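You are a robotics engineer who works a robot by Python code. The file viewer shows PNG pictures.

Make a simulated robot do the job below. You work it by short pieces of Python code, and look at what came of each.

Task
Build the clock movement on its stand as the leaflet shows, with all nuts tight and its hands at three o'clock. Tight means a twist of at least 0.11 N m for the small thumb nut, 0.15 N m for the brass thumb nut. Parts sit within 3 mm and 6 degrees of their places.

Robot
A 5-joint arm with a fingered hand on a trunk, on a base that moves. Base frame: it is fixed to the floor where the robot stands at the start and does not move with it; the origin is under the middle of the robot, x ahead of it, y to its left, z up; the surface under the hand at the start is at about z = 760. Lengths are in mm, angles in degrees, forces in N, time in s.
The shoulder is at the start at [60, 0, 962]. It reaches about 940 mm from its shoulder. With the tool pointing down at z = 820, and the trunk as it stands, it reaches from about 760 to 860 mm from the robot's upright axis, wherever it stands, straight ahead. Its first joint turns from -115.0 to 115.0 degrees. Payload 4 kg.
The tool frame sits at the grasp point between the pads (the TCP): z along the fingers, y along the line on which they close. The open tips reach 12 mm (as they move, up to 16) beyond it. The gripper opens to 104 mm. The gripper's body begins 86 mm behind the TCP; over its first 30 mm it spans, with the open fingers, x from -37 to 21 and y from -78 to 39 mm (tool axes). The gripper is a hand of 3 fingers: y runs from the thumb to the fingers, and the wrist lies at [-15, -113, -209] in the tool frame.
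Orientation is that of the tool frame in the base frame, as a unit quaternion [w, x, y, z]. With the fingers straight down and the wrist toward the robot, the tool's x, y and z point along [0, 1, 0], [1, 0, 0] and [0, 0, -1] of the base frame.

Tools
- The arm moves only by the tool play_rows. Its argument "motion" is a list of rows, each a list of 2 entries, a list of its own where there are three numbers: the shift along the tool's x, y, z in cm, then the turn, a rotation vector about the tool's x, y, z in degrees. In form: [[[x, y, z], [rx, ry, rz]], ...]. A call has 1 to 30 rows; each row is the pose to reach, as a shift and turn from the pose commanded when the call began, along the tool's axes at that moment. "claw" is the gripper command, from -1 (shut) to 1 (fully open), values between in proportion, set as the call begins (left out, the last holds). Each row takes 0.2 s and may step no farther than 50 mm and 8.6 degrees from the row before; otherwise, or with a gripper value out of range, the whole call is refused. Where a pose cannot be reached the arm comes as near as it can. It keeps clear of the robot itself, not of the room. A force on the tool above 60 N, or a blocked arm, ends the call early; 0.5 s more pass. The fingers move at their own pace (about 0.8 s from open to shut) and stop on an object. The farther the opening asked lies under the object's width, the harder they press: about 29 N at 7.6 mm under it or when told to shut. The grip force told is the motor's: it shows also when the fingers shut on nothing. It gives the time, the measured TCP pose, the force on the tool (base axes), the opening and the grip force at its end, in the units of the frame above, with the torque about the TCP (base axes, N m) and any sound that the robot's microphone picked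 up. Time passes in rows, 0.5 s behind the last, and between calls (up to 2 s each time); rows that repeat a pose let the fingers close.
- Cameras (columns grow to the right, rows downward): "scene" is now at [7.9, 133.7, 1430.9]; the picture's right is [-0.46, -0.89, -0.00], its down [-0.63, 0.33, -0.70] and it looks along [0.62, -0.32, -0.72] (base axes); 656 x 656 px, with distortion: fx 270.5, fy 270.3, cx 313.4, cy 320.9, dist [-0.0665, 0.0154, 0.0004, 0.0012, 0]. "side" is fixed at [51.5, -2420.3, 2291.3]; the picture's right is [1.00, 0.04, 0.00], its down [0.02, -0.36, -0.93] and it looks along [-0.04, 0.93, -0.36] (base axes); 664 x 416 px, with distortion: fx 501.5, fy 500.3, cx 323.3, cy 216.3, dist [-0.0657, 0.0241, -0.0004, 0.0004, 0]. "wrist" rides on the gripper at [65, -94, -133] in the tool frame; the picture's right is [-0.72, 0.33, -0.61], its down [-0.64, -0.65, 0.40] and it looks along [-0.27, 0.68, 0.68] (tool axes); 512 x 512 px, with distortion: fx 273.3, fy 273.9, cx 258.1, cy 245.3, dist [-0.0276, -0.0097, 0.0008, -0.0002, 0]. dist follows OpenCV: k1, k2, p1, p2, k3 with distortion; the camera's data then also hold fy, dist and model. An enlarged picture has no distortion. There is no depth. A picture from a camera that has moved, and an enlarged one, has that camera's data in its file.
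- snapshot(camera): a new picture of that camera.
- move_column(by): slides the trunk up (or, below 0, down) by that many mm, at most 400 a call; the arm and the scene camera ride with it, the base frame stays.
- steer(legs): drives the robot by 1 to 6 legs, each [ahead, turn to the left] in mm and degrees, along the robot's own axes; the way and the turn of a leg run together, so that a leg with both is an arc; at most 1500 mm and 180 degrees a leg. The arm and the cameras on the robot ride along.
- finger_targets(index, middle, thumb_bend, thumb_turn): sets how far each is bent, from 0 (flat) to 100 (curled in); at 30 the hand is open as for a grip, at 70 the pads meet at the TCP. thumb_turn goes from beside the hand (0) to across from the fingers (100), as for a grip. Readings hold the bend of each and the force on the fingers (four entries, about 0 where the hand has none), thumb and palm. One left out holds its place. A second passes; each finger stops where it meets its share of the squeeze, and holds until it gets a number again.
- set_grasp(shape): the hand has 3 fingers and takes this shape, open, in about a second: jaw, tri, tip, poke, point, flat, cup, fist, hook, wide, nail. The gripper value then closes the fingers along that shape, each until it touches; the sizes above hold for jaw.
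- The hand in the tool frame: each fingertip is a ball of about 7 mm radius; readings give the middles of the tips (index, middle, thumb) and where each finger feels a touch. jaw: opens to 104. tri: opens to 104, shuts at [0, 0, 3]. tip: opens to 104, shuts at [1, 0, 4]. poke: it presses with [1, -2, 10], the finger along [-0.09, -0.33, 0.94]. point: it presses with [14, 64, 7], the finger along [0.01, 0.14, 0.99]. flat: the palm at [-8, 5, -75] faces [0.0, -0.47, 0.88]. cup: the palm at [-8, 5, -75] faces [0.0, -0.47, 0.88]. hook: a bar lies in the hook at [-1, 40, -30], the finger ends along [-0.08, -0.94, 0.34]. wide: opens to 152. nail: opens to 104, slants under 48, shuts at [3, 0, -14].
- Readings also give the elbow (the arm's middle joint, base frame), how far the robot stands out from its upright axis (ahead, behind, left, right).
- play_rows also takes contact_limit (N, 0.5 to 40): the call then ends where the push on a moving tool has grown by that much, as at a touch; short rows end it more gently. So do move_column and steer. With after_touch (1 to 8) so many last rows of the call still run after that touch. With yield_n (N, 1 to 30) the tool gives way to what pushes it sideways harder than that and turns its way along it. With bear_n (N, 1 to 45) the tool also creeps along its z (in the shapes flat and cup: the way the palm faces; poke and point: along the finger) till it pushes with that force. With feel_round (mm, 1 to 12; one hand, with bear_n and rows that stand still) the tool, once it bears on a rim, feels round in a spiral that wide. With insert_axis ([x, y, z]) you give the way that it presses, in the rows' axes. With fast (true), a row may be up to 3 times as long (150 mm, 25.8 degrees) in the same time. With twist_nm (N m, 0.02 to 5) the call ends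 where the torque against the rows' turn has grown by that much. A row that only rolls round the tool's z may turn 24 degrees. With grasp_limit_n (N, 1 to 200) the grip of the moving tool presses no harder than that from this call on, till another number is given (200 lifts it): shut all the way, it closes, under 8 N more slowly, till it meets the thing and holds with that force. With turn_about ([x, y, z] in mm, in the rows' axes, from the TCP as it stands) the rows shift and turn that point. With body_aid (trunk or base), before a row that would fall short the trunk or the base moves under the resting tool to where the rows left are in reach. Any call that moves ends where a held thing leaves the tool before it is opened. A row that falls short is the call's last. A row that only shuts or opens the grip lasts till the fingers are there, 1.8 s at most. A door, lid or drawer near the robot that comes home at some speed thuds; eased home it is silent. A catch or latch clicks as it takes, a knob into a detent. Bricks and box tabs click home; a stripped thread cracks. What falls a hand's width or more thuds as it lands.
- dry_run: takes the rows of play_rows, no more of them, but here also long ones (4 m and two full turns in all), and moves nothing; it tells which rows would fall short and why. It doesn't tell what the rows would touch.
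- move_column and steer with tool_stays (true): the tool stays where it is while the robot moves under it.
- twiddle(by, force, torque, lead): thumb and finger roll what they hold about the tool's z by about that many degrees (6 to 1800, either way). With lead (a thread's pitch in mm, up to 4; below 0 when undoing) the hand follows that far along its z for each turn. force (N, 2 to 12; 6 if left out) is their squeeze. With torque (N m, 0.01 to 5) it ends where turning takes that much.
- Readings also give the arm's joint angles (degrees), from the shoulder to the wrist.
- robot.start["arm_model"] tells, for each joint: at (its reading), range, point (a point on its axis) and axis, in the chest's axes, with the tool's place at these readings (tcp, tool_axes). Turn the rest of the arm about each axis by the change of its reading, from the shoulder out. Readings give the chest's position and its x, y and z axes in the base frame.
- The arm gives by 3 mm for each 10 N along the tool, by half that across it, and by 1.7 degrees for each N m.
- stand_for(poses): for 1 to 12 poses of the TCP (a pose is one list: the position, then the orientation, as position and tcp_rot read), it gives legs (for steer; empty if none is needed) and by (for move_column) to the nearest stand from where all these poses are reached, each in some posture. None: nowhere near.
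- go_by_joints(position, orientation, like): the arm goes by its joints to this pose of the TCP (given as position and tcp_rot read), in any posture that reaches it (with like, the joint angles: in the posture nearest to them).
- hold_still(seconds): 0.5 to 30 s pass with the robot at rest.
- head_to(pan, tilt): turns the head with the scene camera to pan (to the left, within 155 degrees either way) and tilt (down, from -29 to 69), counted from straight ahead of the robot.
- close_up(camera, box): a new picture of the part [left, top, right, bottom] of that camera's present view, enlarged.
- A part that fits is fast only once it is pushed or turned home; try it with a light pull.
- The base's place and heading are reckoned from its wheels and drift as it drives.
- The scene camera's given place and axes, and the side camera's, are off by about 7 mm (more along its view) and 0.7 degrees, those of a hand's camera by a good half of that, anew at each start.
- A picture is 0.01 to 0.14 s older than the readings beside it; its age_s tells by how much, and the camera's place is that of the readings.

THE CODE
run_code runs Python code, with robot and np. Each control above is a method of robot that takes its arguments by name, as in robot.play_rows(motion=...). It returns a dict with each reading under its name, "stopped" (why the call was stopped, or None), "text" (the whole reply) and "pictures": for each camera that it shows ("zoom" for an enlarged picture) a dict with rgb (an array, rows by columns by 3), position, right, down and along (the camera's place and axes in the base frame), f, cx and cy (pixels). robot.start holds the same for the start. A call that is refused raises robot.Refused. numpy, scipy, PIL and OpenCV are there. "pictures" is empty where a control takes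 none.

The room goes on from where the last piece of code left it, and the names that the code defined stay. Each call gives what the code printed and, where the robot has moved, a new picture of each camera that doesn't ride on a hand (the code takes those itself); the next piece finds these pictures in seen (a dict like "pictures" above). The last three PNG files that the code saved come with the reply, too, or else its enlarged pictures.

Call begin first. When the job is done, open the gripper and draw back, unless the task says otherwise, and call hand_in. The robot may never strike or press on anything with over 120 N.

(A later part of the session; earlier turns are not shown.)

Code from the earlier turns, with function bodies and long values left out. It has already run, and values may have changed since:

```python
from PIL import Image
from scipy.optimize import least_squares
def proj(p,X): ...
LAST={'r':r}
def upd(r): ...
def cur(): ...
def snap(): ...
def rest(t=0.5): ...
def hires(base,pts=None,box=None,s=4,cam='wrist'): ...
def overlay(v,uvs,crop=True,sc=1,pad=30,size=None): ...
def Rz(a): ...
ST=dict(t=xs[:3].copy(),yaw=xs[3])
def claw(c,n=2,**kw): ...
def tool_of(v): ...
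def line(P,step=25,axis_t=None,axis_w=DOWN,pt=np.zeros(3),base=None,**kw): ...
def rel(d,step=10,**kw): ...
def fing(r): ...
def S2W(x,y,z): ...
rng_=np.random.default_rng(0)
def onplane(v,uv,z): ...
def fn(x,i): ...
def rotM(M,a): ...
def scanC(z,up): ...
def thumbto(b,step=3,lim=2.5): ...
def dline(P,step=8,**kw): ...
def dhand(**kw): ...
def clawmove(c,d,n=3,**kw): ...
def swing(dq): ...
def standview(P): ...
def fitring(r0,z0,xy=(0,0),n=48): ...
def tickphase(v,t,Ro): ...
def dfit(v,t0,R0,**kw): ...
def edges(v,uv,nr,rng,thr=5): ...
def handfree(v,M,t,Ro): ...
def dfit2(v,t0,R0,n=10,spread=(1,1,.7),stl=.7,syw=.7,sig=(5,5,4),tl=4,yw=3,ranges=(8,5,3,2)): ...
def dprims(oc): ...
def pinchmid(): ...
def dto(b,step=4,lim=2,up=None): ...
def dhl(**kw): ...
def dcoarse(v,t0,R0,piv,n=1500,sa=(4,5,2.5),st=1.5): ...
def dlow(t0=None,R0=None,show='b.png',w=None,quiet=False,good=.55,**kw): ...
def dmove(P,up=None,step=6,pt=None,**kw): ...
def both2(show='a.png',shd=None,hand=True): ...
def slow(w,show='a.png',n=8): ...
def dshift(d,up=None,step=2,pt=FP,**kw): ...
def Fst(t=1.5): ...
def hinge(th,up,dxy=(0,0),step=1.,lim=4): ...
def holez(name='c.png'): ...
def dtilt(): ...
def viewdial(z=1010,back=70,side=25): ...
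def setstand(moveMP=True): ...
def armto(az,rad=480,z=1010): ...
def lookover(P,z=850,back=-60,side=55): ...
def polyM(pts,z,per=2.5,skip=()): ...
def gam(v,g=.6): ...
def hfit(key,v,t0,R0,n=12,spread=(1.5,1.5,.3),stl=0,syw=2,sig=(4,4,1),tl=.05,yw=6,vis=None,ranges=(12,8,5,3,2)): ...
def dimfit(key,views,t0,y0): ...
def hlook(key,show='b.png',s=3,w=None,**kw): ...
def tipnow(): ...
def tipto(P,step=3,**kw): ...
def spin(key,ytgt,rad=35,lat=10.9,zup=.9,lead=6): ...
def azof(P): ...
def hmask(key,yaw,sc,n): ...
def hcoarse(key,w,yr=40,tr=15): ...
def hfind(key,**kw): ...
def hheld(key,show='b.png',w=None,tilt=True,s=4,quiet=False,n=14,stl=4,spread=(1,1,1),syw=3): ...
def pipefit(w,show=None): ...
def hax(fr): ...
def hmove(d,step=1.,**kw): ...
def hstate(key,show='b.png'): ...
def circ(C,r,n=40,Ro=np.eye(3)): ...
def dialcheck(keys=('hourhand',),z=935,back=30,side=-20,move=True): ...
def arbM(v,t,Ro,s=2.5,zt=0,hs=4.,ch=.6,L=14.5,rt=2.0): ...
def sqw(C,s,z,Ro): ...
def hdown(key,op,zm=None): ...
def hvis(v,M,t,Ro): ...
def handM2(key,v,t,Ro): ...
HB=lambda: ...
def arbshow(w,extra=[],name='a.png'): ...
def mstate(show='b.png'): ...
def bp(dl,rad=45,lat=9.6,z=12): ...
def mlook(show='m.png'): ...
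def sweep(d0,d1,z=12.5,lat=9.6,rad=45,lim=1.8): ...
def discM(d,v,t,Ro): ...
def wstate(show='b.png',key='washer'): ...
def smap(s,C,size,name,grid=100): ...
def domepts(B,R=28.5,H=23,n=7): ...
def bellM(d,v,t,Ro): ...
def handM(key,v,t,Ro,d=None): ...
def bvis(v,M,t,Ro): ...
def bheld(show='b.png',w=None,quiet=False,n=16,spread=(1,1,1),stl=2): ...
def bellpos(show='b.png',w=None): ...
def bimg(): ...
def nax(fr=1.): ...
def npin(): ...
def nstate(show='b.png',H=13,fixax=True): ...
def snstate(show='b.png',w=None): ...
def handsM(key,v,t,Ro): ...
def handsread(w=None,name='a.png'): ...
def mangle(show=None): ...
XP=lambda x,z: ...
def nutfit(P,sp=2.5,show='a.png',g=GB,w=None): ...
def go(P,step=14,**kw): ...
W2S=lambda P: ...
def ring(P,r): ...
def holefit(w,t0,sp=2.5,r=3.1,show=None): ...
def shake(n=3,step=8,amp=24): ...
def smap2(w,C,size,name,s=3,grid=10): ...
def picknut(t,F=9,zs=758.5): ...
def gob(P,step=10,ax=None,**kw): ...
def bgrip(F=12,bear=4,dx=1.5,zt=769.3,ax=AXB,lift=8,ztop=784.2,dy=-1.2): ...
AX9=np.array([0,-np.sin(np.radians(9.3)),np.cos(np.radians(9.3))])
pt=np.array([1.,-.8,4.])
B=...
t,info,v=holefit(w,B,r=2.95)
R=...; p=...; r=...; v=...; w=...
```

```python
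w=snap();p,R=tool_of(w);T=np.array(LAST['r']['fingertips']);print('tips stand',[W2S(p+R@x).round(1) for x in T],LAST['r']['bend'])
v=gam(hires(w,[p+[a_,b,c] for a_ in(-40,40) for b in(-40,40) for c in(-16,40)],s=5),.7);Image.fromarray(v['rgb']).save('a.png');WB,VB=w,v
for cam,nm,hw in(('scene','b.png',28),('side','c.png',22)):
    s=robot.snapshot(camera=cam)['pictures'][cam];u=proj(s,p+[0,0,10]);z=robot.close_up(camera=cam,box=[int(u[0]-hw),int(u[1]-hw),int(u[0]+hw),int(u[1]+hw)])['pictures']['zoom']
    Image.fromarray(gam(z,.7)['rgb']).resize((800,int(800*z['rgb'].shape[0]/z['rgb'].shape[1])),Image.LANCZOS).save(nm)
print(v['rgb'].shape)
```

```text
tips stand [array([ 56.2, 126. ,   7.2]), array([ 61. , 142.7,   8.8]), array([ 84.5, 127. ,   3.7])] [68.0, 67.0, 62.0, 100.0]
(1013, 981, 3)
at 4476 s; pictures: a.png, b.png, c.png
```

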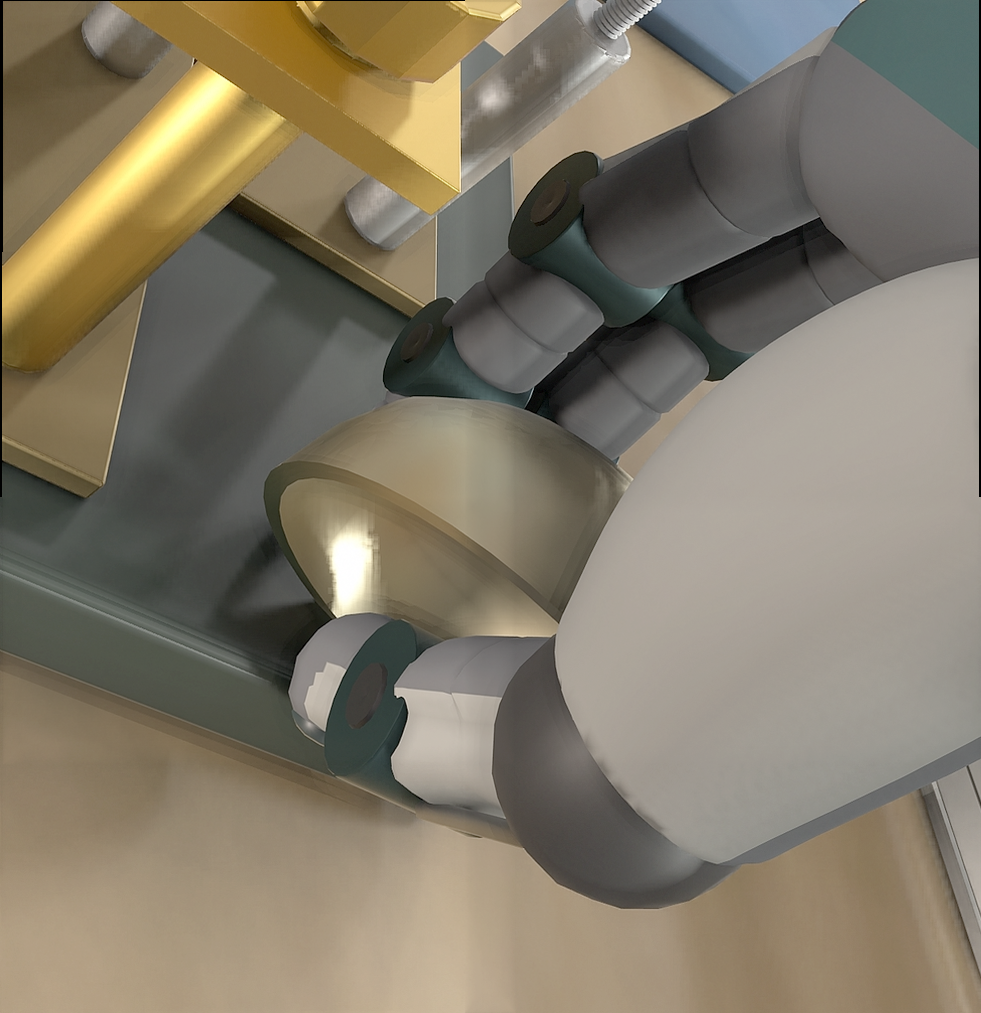

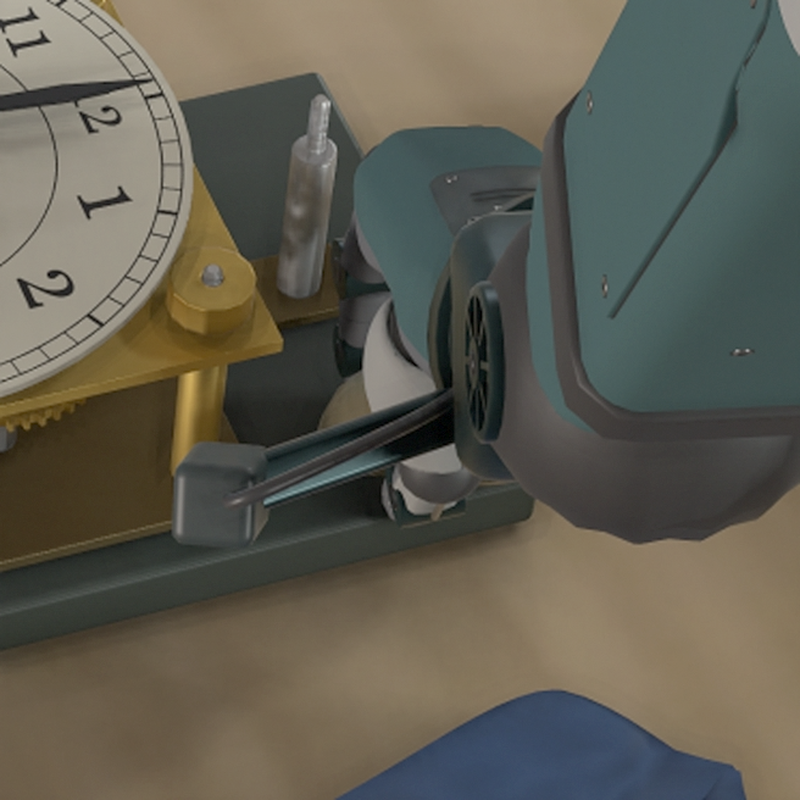

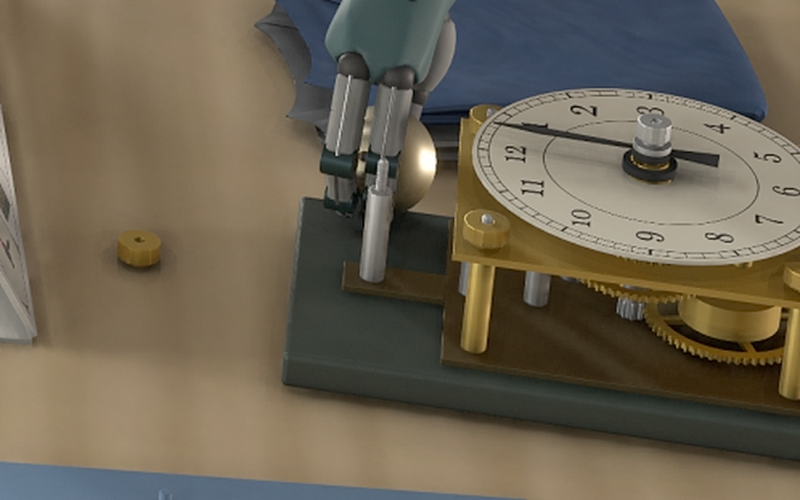

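```python
U=np.array([(264,495),(272,469),(300,460),(350,467),(420,496),(500,554),(555,610),(272,542),(300,592),(330,622)],float)
aa=np.linspace(0,2*np.pi,720,endpoint=False)
def rimpts(x,Rr=29.3):
    n=np.array([np.cos(x[3])*np.cos(x[4]),np.cos(x[3])*np.sin(x[4]),np.sin(x[3])]);e1=np.cross([0,0,1.],n);e1/=np.linalg.norm(e1);e2=np.cross(n,e1)
    return x[:3]+Rr*(np.outer(np.cos(aa),e1)+np.outer(np.sin(aa),e2)),n
def f(x):
    P,n=rimpts(x);uv=proj(VB,ST['t']+P@Rz(ST['yaw']).T);d=np.linalg.norm(uv[None]-U[:,None],axis=2).min(1)
    return np.r_[d,(P[:,2].min()+4)*2]
res=[]
for el in(-30,0,30):
    for az in (160,190,210):
        s=least_squares(f,np.array([75,130,25,np.radians(el),np.radians(az)]),diff_step=3e-3);res.append((s.cost,s.x))
res.sort(key=lambda c:c[0])
for c,x in res[:4]: print(round(c,1),x[:3].round(1),np.degrees(x[3:]).round(1))
x=res[0][1];P,n=rimpts(x);print('lowest',P[P[:,2].argmin()].round(1),'highest',P[P[:,2].argmax()].round(1),'apex',(x[:3]+24*n).round(1))
Pw=ST['t']+P@Rz(ST['yaw']).T
e1=np.cross([0,0,1.],n);e1/=np.linalg.norm(e1);e2=np.cross(n,e1)
dome=np.vstack([x[:3]+n*24*np.sin(e)+29.3*np.cos(e)*(np.outer(np.cos(aa[::20]),e1)+np.outer(np.sin(aa[::20]),e2)) for e in np.radians([20,40,60,80])])
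Image.fromarray(overlay(VB,[proj(VB,Pw[::10]),proj(VB,ST['t']+dome@Rz(ST['yaw']).T)],crop=False)).save('a.png')
p,R=cur();print('rim centre in tool',(R.T@(ST['t']+Rz(ST['yaw'])@x[:3]-p)).round(1),'axis in tool',(R.T@Rz(ST['yaw'])@n).round(2))
```

```text
32.8 [ 75.8 134.7  11.4] [ 63.3 181.4]
1847.5 [ 75.8 108.8  15.1] [ 43.1 200.1]
2763.4 [ 80.4 113.7  22.8] [ 18.6 192.7]
2763.5 [ 80.5 113.4  22.8] [ 18.6 192.7]
lowest [ 49.7 134.1  -1.8] highest [102.  135.4  24.6] apex [ 65.  134.5  32.8]
rim centre in tool [-5.7 -1.8 -5.2] axis in tool [ 0.13  0.56 -0.82]
at 4476 s; pictures: a.png
```

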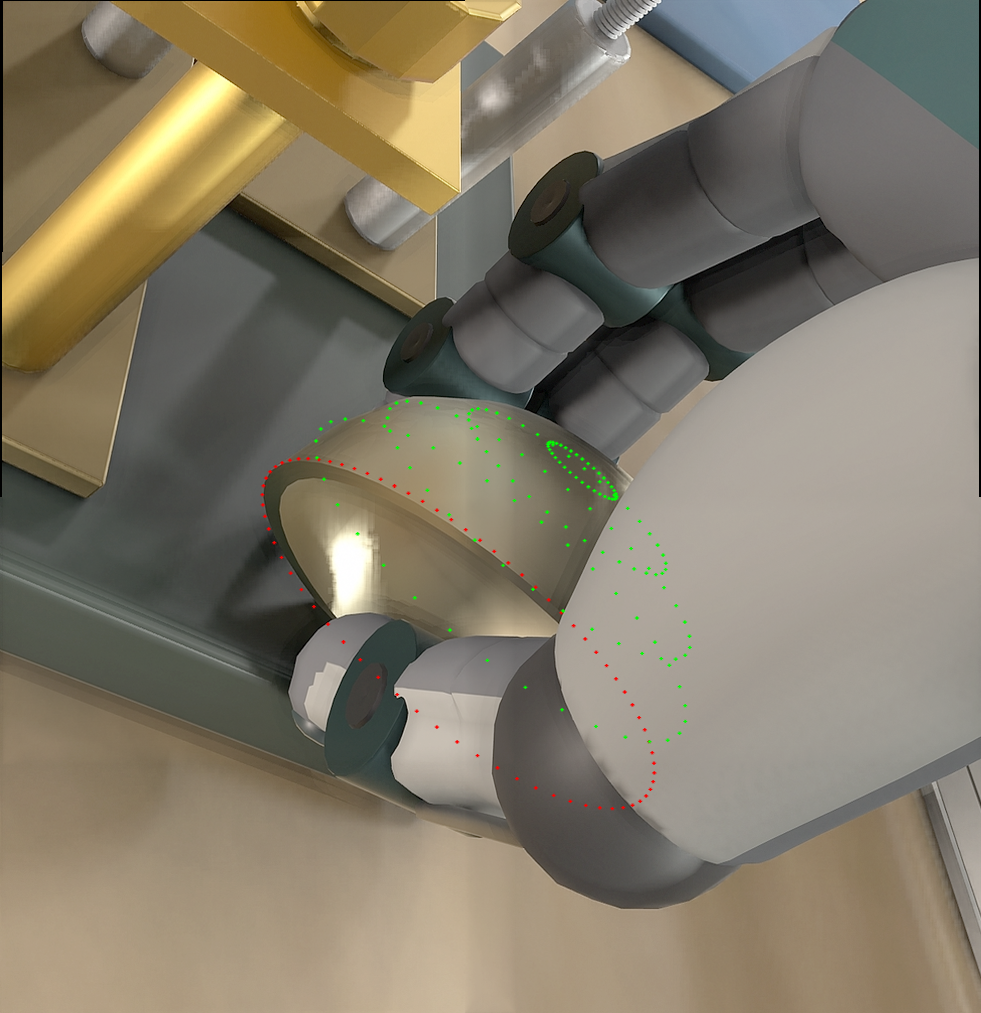

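```python
cam=W2S(VB['position']);print(cam)
def f(x,wz=1.):
    P,n=rimpts(x);uv=proj(VB,ST['t']+P@Rz(ST['yaw']).T);D=uv[None]-U[:,None];i=np.linalg.norm(D,axis=2).argmin(1)
    tg=uv[(i+1)%720]-uv[i-1];tg/=np.linalg.norm(tg,axis=1)[:,None];d=np.cross(D[np.arange(len(U)),i],tg)
    return np.r_[d,(P[:,2].min()+4)*wz]
res=[]
for k in range(150):
    x0=np.array([75,130,25,np.radians(10),np.radians(180)])+rng_.normal(size=5)*[6,4,4,.3,.3]
    s=least_squares(f,x0,x_scale=[1,1,1,.03,.03],max_nfev=60);P,n=rimpts(s.x)
    if n@(cam-s.x[:3])<0: res.append((s.cost,s.x))
res.sort(key=lambda c:c[0])
for c,x in res[:5]: print(round(c,1),x[:3].round(1),np.degrees(x[3:]).round(1))
x=res[0][1];XB=x.copy();P,n=rimpts(x);print('lowest',P[P[:,2].argmin()].round(1),'highest',P[P[:,2].argmax()].round(1),'apex',(x[:3]+24*n).round(1))
toW=lambda P: ST['t']+np.array(P)@Rz(ST['yaw']).T
e1=np.cross([0,0,1.],n);e1/=np.linalg.norm(e1);e2=np.cross(n,e1)
dome=np.vstack([x[:3]+n*24*np.sin(e)+29.3*np.cos(e)*(np.outer(np.cos(aa[::20]),e1)+np.outer(np.sin(aa[::20]),e2)) for e in np.radians([20,40,60,80])])
Image.fromarray(overlay(VB,[proj(VB,toW(P[::10])),proj(VB,toW(dome))],crop=False)).save('a.png')
p,R=cur();print('rim centre in tool',(R.T@(toW(x[:3])-p)).round(1),'axis in tool',(R.T@Rz(ST['yaw'])@n).round(2))
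```

```text
[161.84  34.84 118.85]
17.8 [ 72.8 137.2   7.9] [-116.2  182.3]
37.9 [ 88.5 126.3  20.4] [ 28.  152.1]
37.9 [ 88.5 126.3  20.4] [ 28.  152.1]
37.9 [ 88.5 126.3  20.4] [ 28.  152.1]
37.9 [ 88.5 126.3  20.4] [ 28.  152.1]
lowest [ 46.5 136.2  -5.1] highest [ 99.  138.2  20.8] apex [ 83.3 137.6 -13.7]
rim centre in tool [-7.2  1.2 -1.1] axis in tool [-0.13 -0.55  0.82]
at 4476 s; pictures: a.png
```

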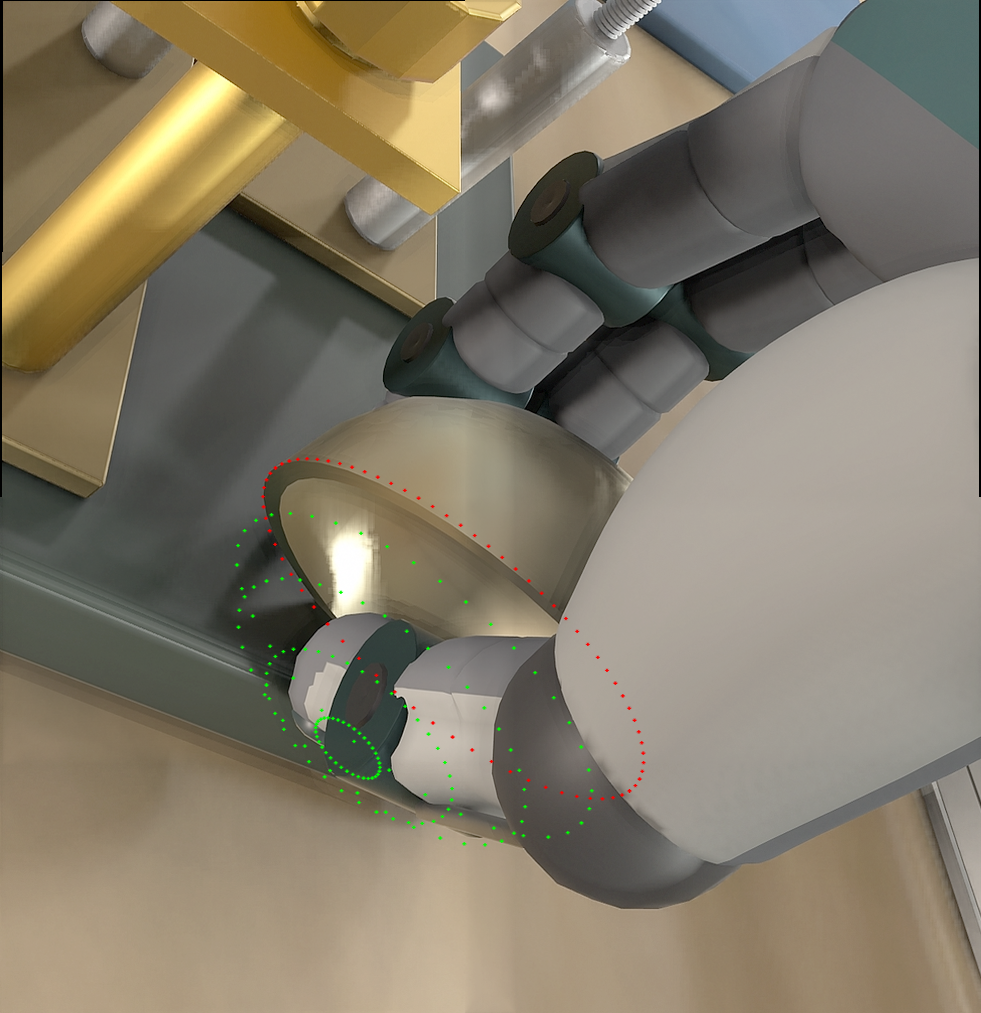

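```python
XB=res[1][1].copy()
def intool_x(v,u,xt):
    p,R=tool_of(v);o=R.T@(v['position']-p);d=R.T@(onplane(v,np.array(u,float),780.)-v['position']);return o+d*(xt-o[0])/d[0]
print('index PIP',intool_x(VB,(550,203),18).round(1),'DIP',intool_x(VB,(418,343),17).round(1),'thumb DIP',intool_x(VB,(367,695),10).round(1))
print('tool in stand',W2S(cur()[0]).round(1))
r=upd(robot.finger_targets(thumb_bend=60));fing(r);print(r['bend'])
def seeb(name='a.png',s=4):
    w=snap();p,R=tool_of(w);T=np.array(LAST['r']['fingertips']);print('tips stand',[W2S(p+R@x).round(1).tolist() for x in T],LAST['r']['bend'])
    v=gam(hires(w,[p+[a_,b,c] for a_ in(-45,45) for b in(-45,45) for c in(-16,40)],s=s),.7);Image.fromarray(v['rgb']).save(name);return v
def seeside(P,name='b.png',hw=20,cam='side'):
    s=robot.snapshot(camera=cam)['pictures'][cam];u=proj(s,P);z=robot.close_up(camera=cam,box=[int(u[0]-hw),int(u[1]-hw),int(u[0]+hw),int(u[1]+hw)])['pictures']['zoom']
    Image.fromarray(gam(z,.7)['rgb']).resize((800,int(800*z['rgb'].shape[0]/z['rgb'].shape[1])),Image.LANCZOS).save(name)
v=seeb()
```

```text
index PIP [ 18.   37.1 -29.1] DIP [17.  24.2 -8. ] thumb DIP [ 10.  -27.7 -18.5]
tool in stand [ 71.8 130.    6.6]
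  w 14.8 gf 2.5 ff [0.0, 0.1, 0.0, 0.0, 6.0, 0.1] tips [[8.5, 12.9, 1.8], [-8.9, 13.0, 0.3], [-0.8, -15.5, 1.4]] F [0.7, 4.1, 3.1] M [0.1, 0.02, 0.01] [('touch', [None, None, [1.0, -17.1, 9.9]])]
[68.0, 68.0, 61.0, 100.0]
tips stand [[55.0, 126.9, 8.6], [59.8, 143.6, 10.1], [84.6, 128.3, 4.5]] [68.0, 68.0, 61.0, 100.0]
at 4477 s; pictures: scene, side, a.png
```

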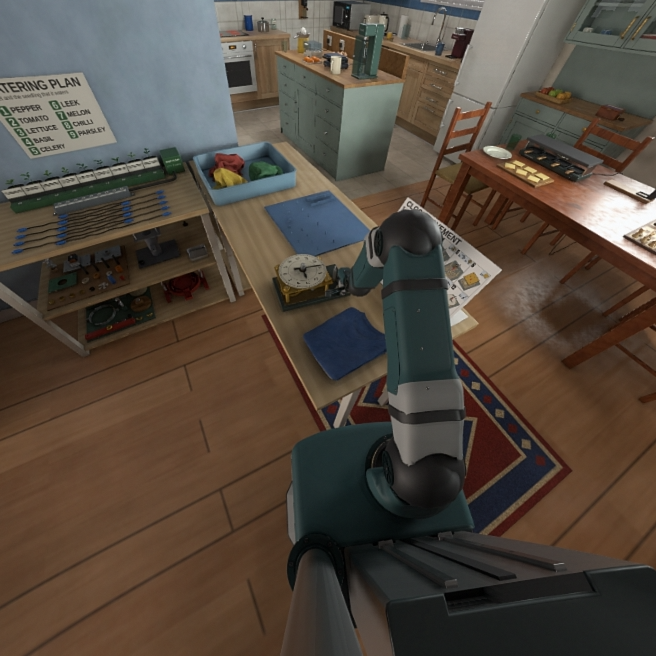

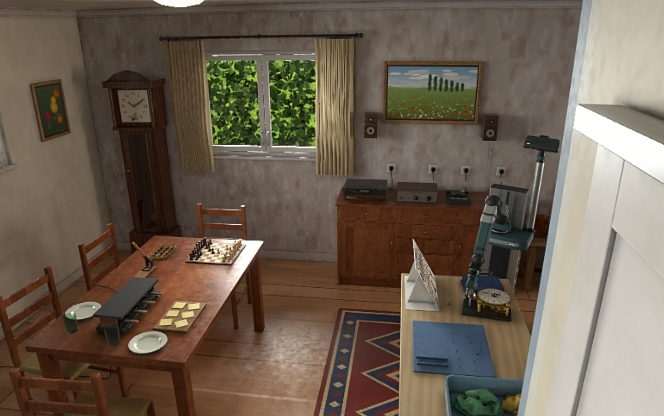

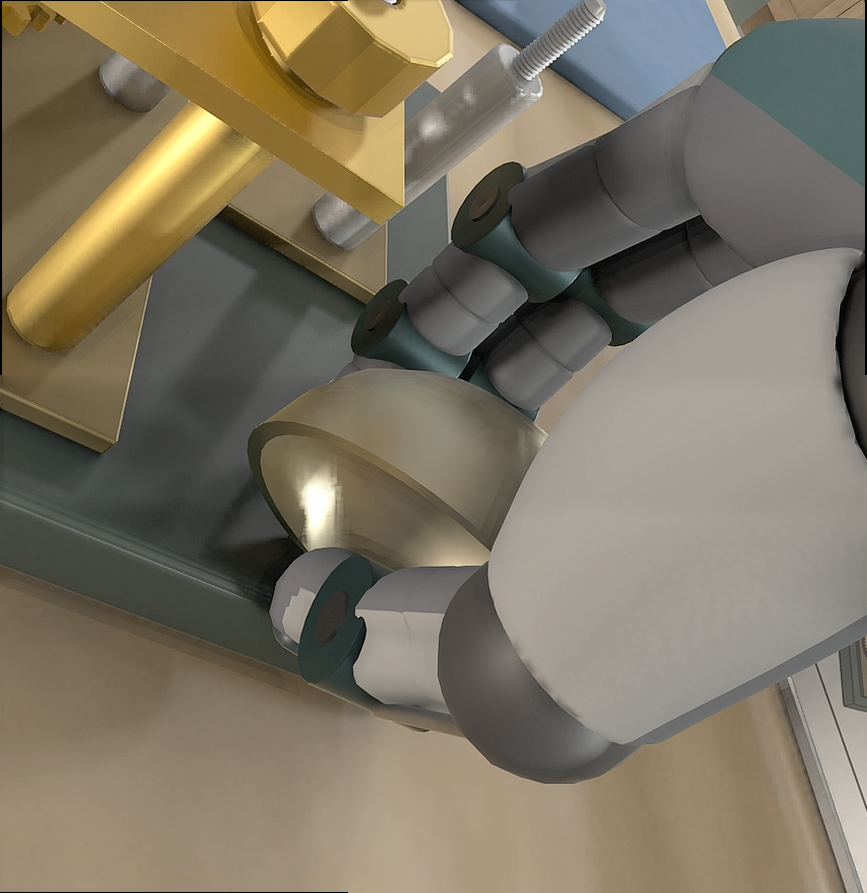

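```python
r=upd(robot.finger_targets(thumb_bend=57.5));fing(r)
r=rel([0,0,3.],step=1.);fing(r)
v=seeb();seeside(cur()[0]+[0,0,15])
```

```text
w 20.8 gf 0.1 ff [0.0, 0.0, 0.0, 0.1, 0.6, 0.0] tips [[8.5, 12.9, 1.8], [-8.9, 13.0, 0.3], [-0.4, -20.7, 0.8]] F [-0.2, 1.0, 0.4] M [0.0, 0.01, -0.01] [('touch', [None, None, [-0.4, -17.9, 8.4]])]
  w 22.6 gf 0.1 ff [0.0, 0.0, 0.1, 0.1, 0.0, 0.0] tips [[8.5, 12.9, 1.8], [-8.9, 13.0, 0.3], [-2.6, -23.0, 2.3]] F [0.2, 0.0, 0.2] M [-0.01, -0.01, -0.04] []
tips stand [[53.6, 127.6, 10.4], [58.4, 144.3, 11.9], [90.6, 128.8, 4.2]] [68.0, 68.0, 58.0, 100.0]
at 4480 s; pictures: scene, side, a.png, b.png
```

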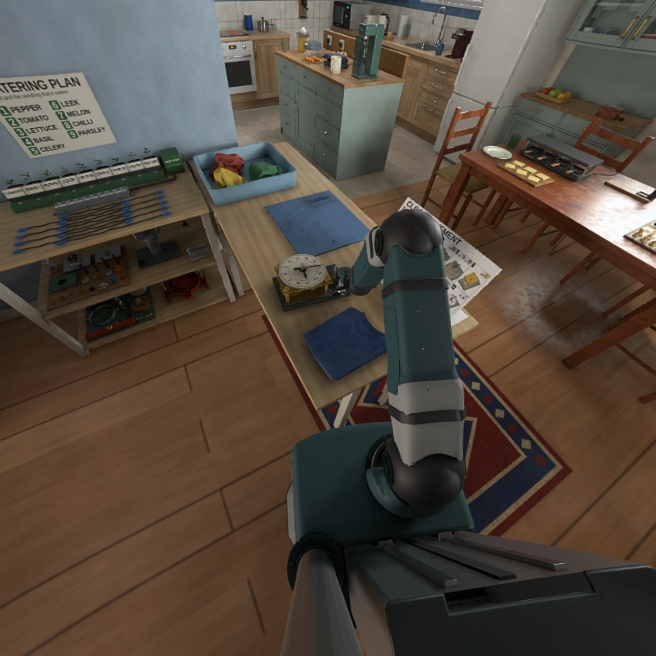

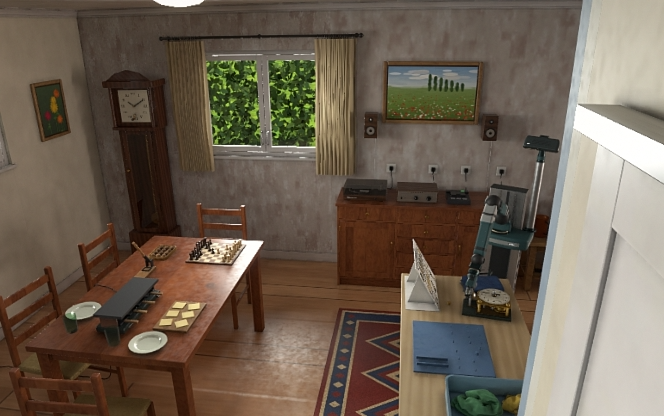

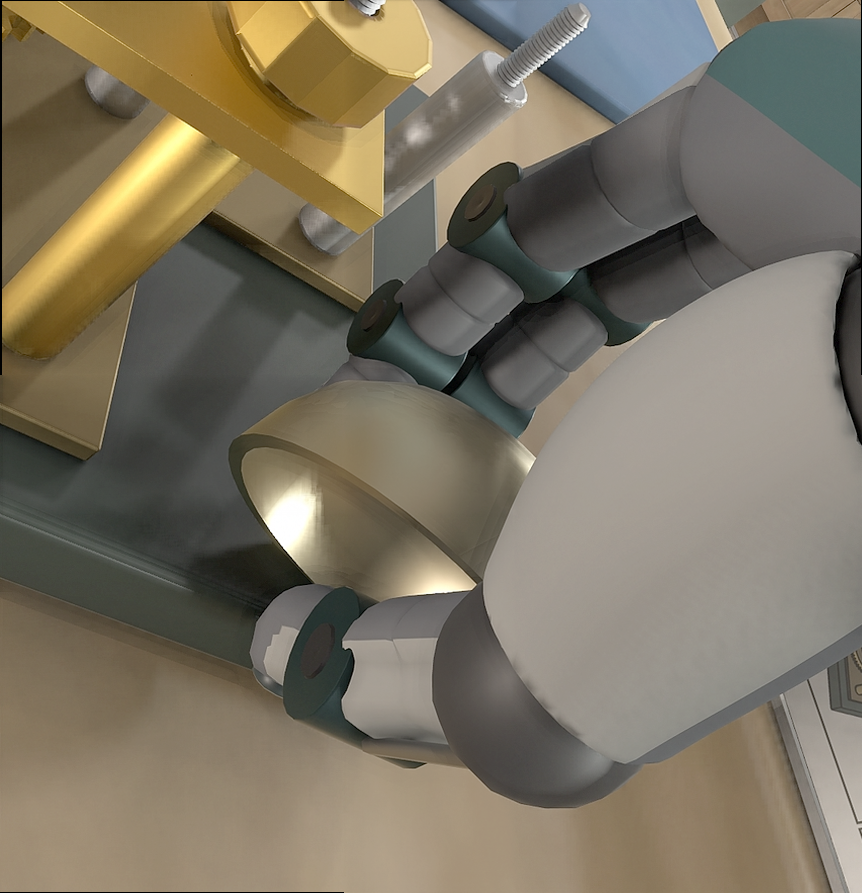

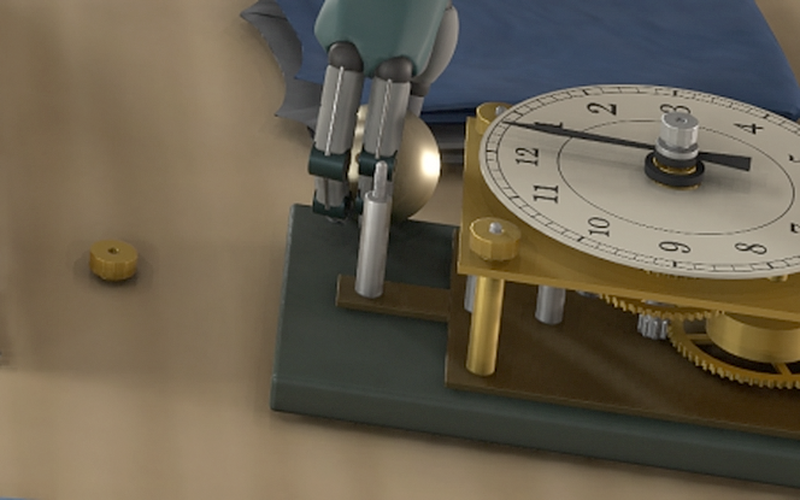

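```python
axp=lambda d: np.array([0,-np.sin(np.radians(d)),np.cos(np.radians(d))])
TH=np.array([-1.5,-16.,1.5])
p,R=cur();Ps=W2S(p+R@TH);print(Ps)
r=line(toW([Ps[0],Ps[1],7.8]),axis_t=axp(13),pt=TH,step=.8,contact_limit=2);fing(r)
r=upd(robot.finger_targets(thumb_bend=60));r=upd(robot.finger_targets(thumb_bend=62));fing(r)
v=seeb('a.png')
p,R=cur();Ps=W2S(p+R@TH);print(Ps)
if not r['stopped'] and np.abs(r['ft_force']).max()<2.5:
    r=line(toW([Ps[0]-12,Ps[1]+5,7.8]),axis_t=axp(13),pt=TH,step=1.5,contact_limit=2.5);fing(r)
    v=seeb('b.png')
seeside(cur()[0]+[0,0,15],'c.png')
```

```text
[ 83.27 130.18   7.11]
  w 24.0 gf 0.1 ff [0.0, 0.1, 0.0, 0.0, 0.1, 0.0] tips [[8.5, 12.9, 1.8], [-8.9, 13.0, 0.3], [-2.8, -24.9, 3.0]] F [0.4, 0.8, 0.3] M [-0.01, 0.0, 0.0] []
  w 17.1 gf 0.2 ff [0.1, 0.0, 0.1, 0.0, 0.2, 0.1] tips [[8.5, 12.9, 1.8], [-8.9, 13.0, 0.3], [-0.8, -18.4, 2.9]] F [-0.9, 0.4, 0.6] M [0.0, 0.01, 0.0] []
tips stand [[53.1, 127.3, 11.2], [58.0, 144.0, 12.7], [84.7, 128.0, 3.2]] [68.0, 68.0, 62.0, 100.0]
[ 82.71 128.93   4.77]
STOP: stopped in row 5: the force on the tool changed by as much as was asked; the commanded pose now lies on the row's line, as far along as the tool got
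  w 17.9 gf 2.4 ff [0.0, 0.0, 0.0, 0.0, 5.0, 0.0] tips [[8.5, 12.9, 1.8], [-8.9, 13.0, 0.3], [-1.3, -19.3, 4.0]] F [-1.4, 4.8, 1.1] M [0.06, 0.02, 0.07] [('touch', [None, None, [2.8, -22.1, 11.9]])]
tips stand [[51.6, 127.9, 12.9], [56.6, 144.6, 14.3], [84.1, 128.9, 3.7]] [68.0, 68.0, 65.0, 100.0]
at 4484 s; pictures: scene, side, a.png, b.png, c.png
```

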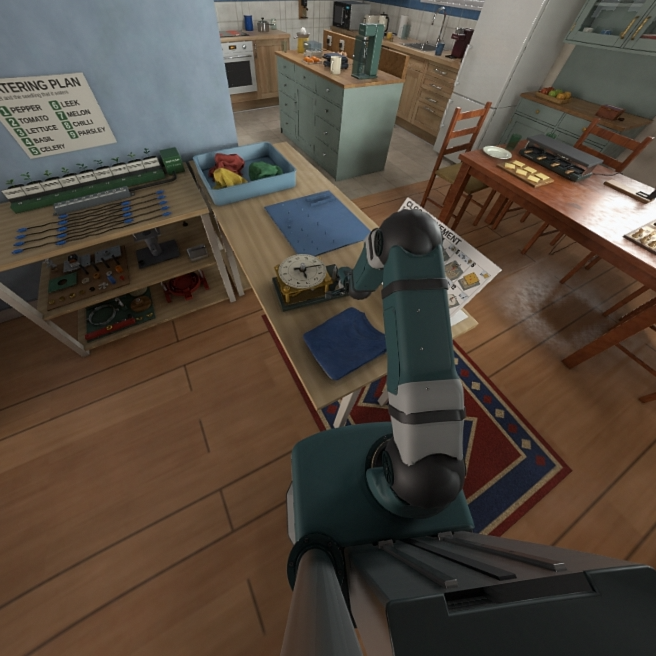

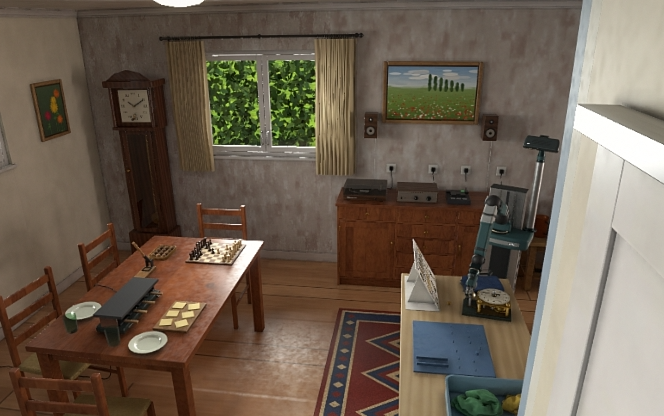

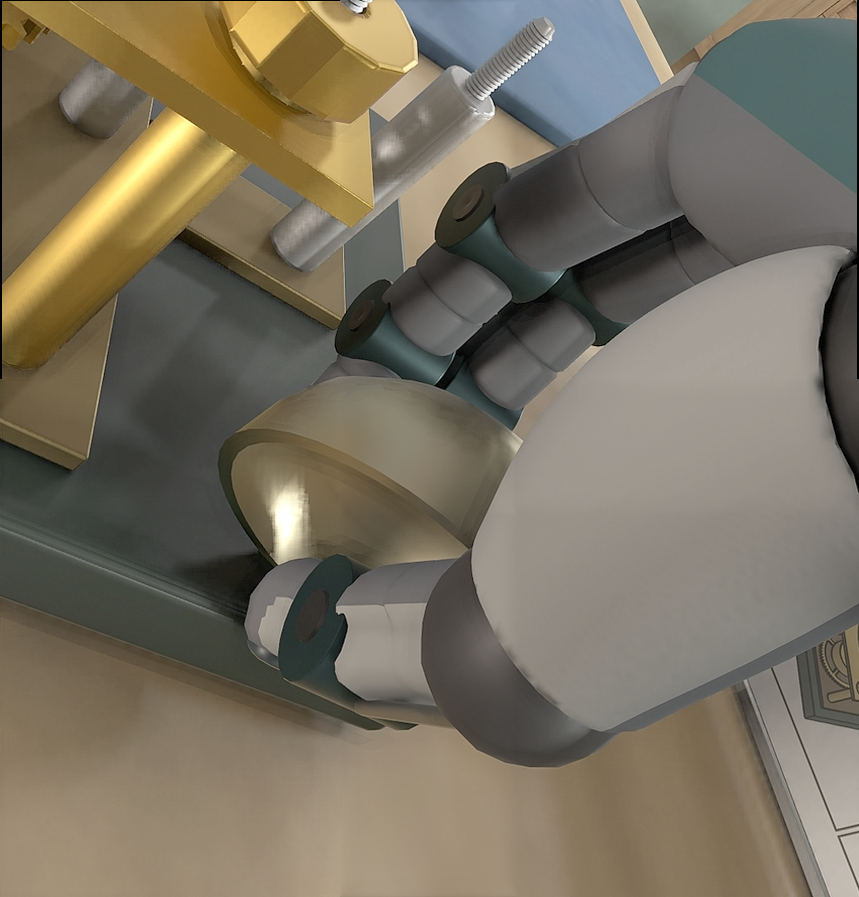

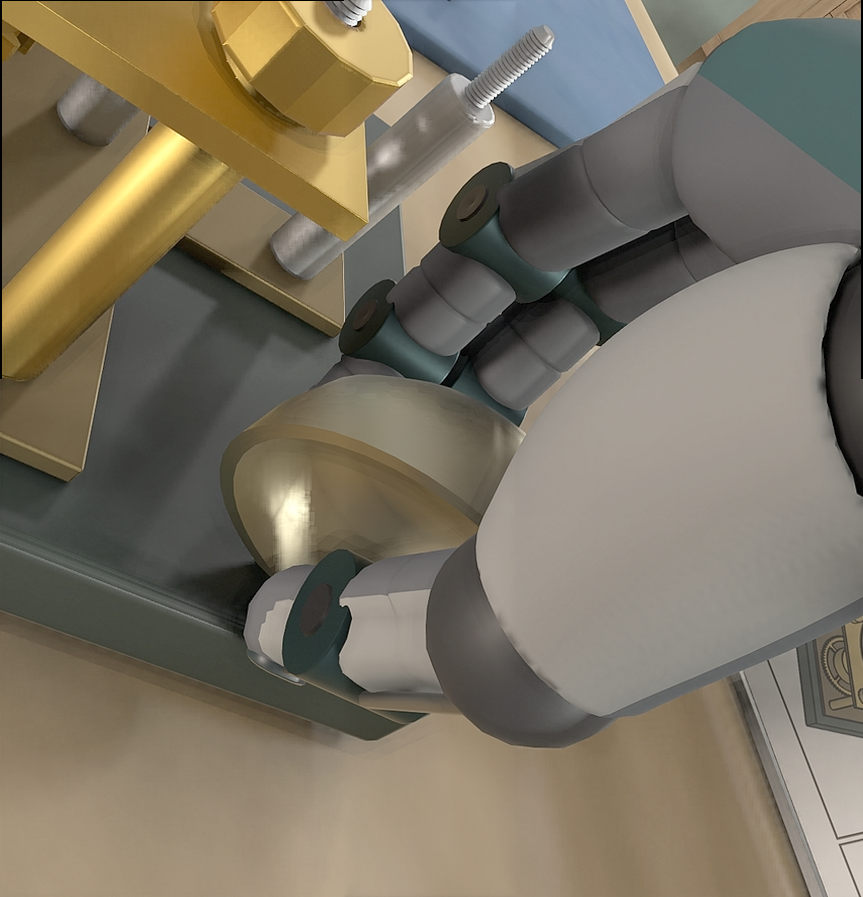

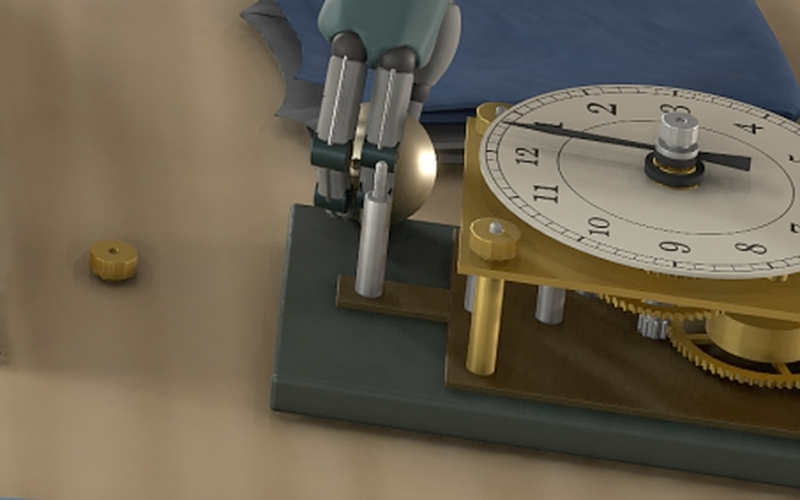

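```python
def thumbS():
    p,R=cur();return W2S(p+R@np.array(LAST['r']['fingertips'][2]))
p,R=cur();Ps=W2S(p+R@TH);print(Ps)
r=line(toW([Ps[0]+3,Ps[1],Ps[2]+4.5]),axis_t=axp(13),pt=TH,step=1.2);r=rest(.5);fing(r);print(thumbS())
v=seeb('a.png')
if thumbS()[2]>6.3:
    p,R=cur();Ps=W2S(p+R@TH);zz=Ps[2]+(8-thumbS()[2])
    r=line(toW([Ps[0]-14,Ps[1]+6,zz]),axis_t=axp(13),pt=TH,step=1.8,contact_limit=2.5);fing(r)
    v=seeb('b.png')
seeside(cur()[0]+[0,0,15],'c.png')
```

```text
[ 81.32 129.79   6.9 ]
  w 17.3 gf 0.1 ff [0.1, 0.0, 0.0, 0.1, 0.1, 0.0] tips [[8.5, 12.9, 1.8], [-8.9, 13.0, 0.3], [-0.9, -17.5, 2.4]] F [-0.4, 0.7, -0.3] M [-0.02, 0.0, -0.02] []
[ 83.88 129.67   9.81]
tips stand [[53.2, 129.5, 16.9], [58.1, 146.2, 18.5], [84.1, 130.7, 9.4]] [68.0, 68.0, 62.0, 100.0]
STOP: stopped in row 8: the force on the tool changed by as much as was asked; the commanded pose now lies on the row's line, as far along as the tool got
  w 17.5 gf 0.8 ff [0.1, 0.0, 0.0, 0.1, 1.4, 0.0] tips [[8.5, 12.9, 1.8], [-8.9, 13.0, 0.3], [0.4, -18.9, 2.8]] F [-0.4, -0.1, 2.4] M [0.0, 0.0, 0.02] [('touch', [None, None, [3.4, -21.2, 11.7]])]
tips stand [[43.5, 133.0, 17.4], [48.4, 149.6, 19.0], [75.2, 132.5, 9.2]] [68.0, 68.0, 62.0, 100.0]
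at 4488 s; pictures: scene, side, a.png, b.png, c.png
```

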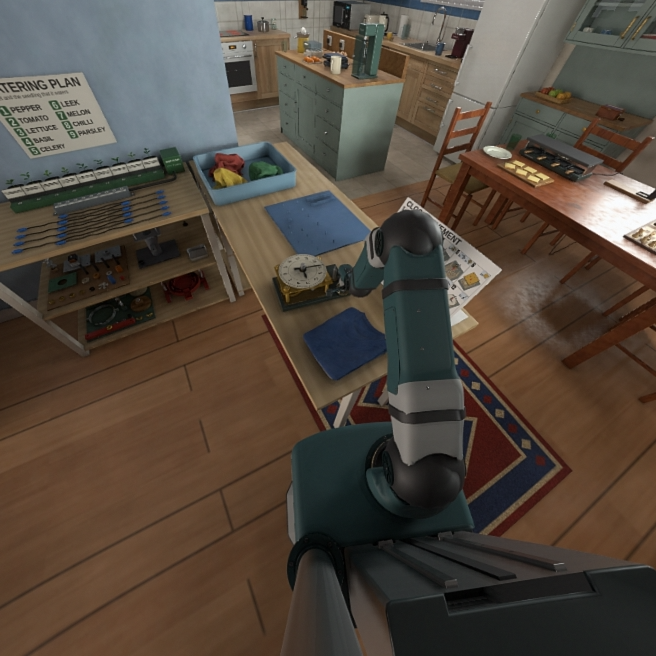

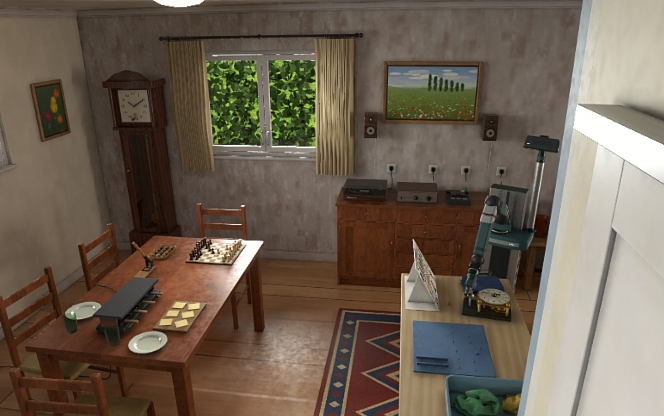

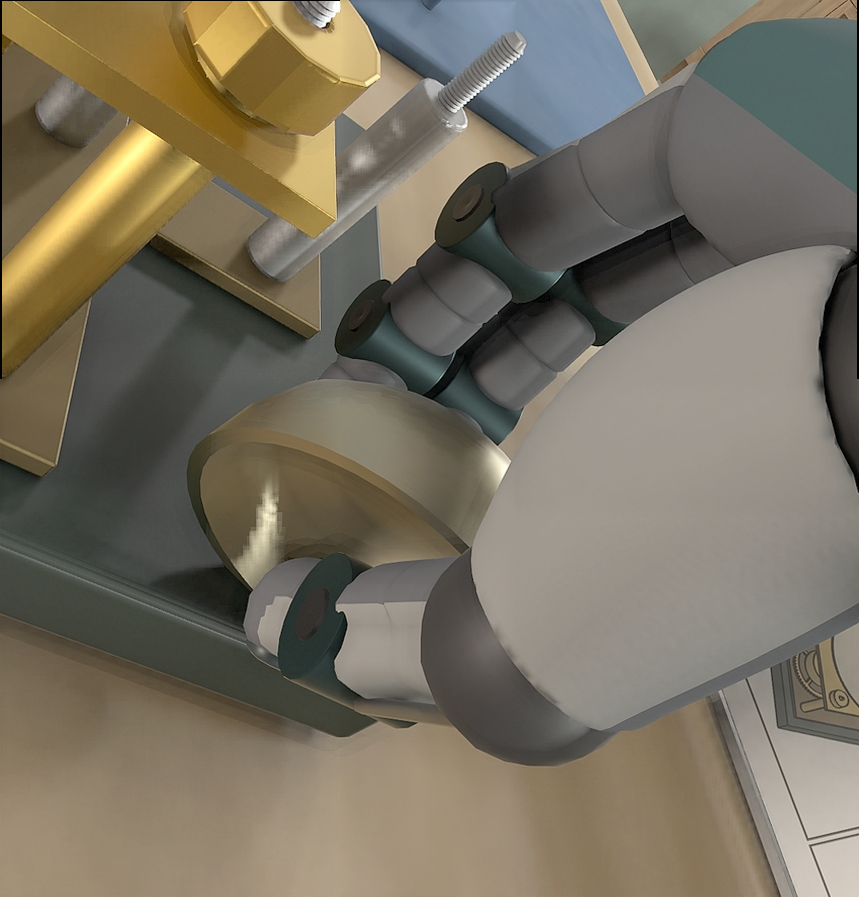

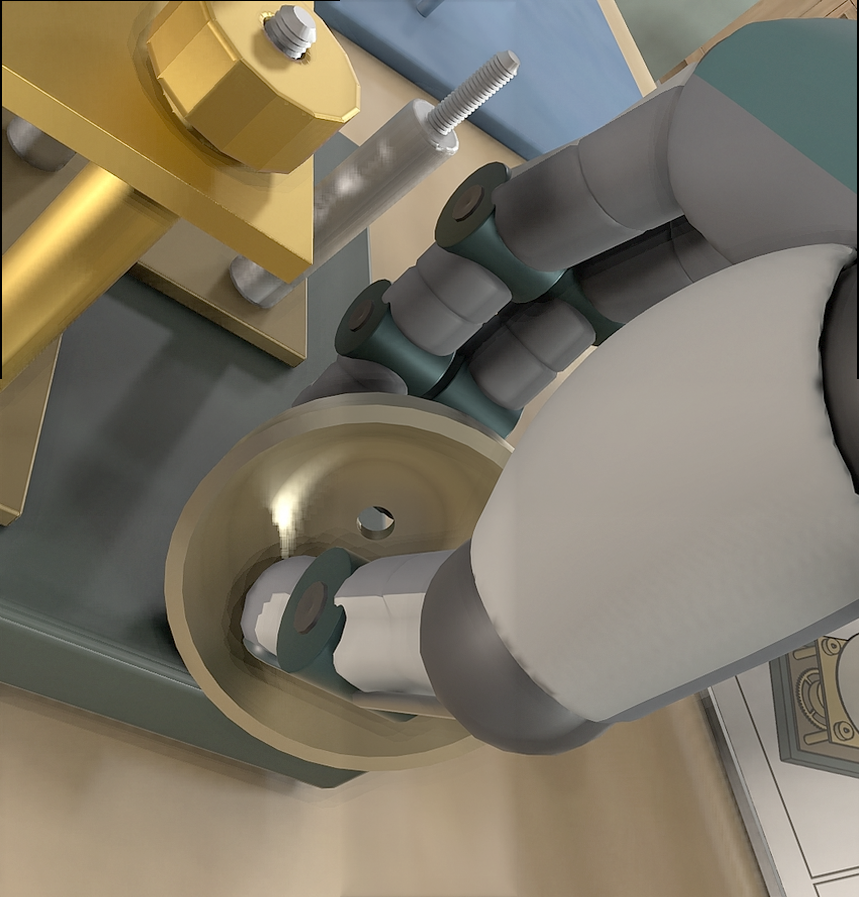

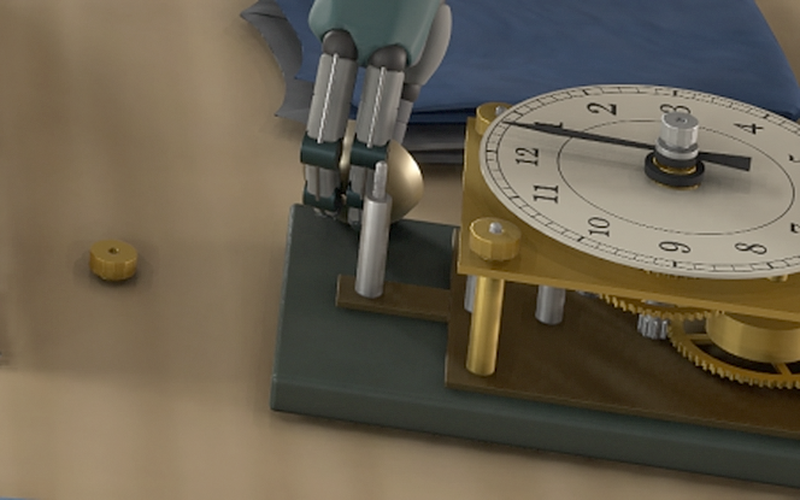

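```python
r=claw(-1,5,grasp_limit_n=3);fing(r)
v=seeb('a.png');seeside(cur()[0]+[0,0,15],'c.png')
```

```text
w 1.0 gf 2.8 ff [2.3, 0.7, 0.0, 0.1, 4.5, 0.0] tips [[9.1, 7.9, 4.9], [-8.5, 10.0, 3.2], [0.3, -7.7, 3.2]] F [0.4, 0.4, 2.5] M [0.08, 0.01, -0.04] [('touch', [[7.5, 5.1, 0.5], [-8.2, 4.0, -0.2], [-2.7, -7.7, 8.6]])]
tips stand [[47.1, 131.7, 13.6], [50.3, 149.1, 15.7], [64.5, 135.9, 11.7]] [67.0, 68.0, 71.0, 100.0]
at 4489 s; pictures: scene, side, a.png, c.png
```

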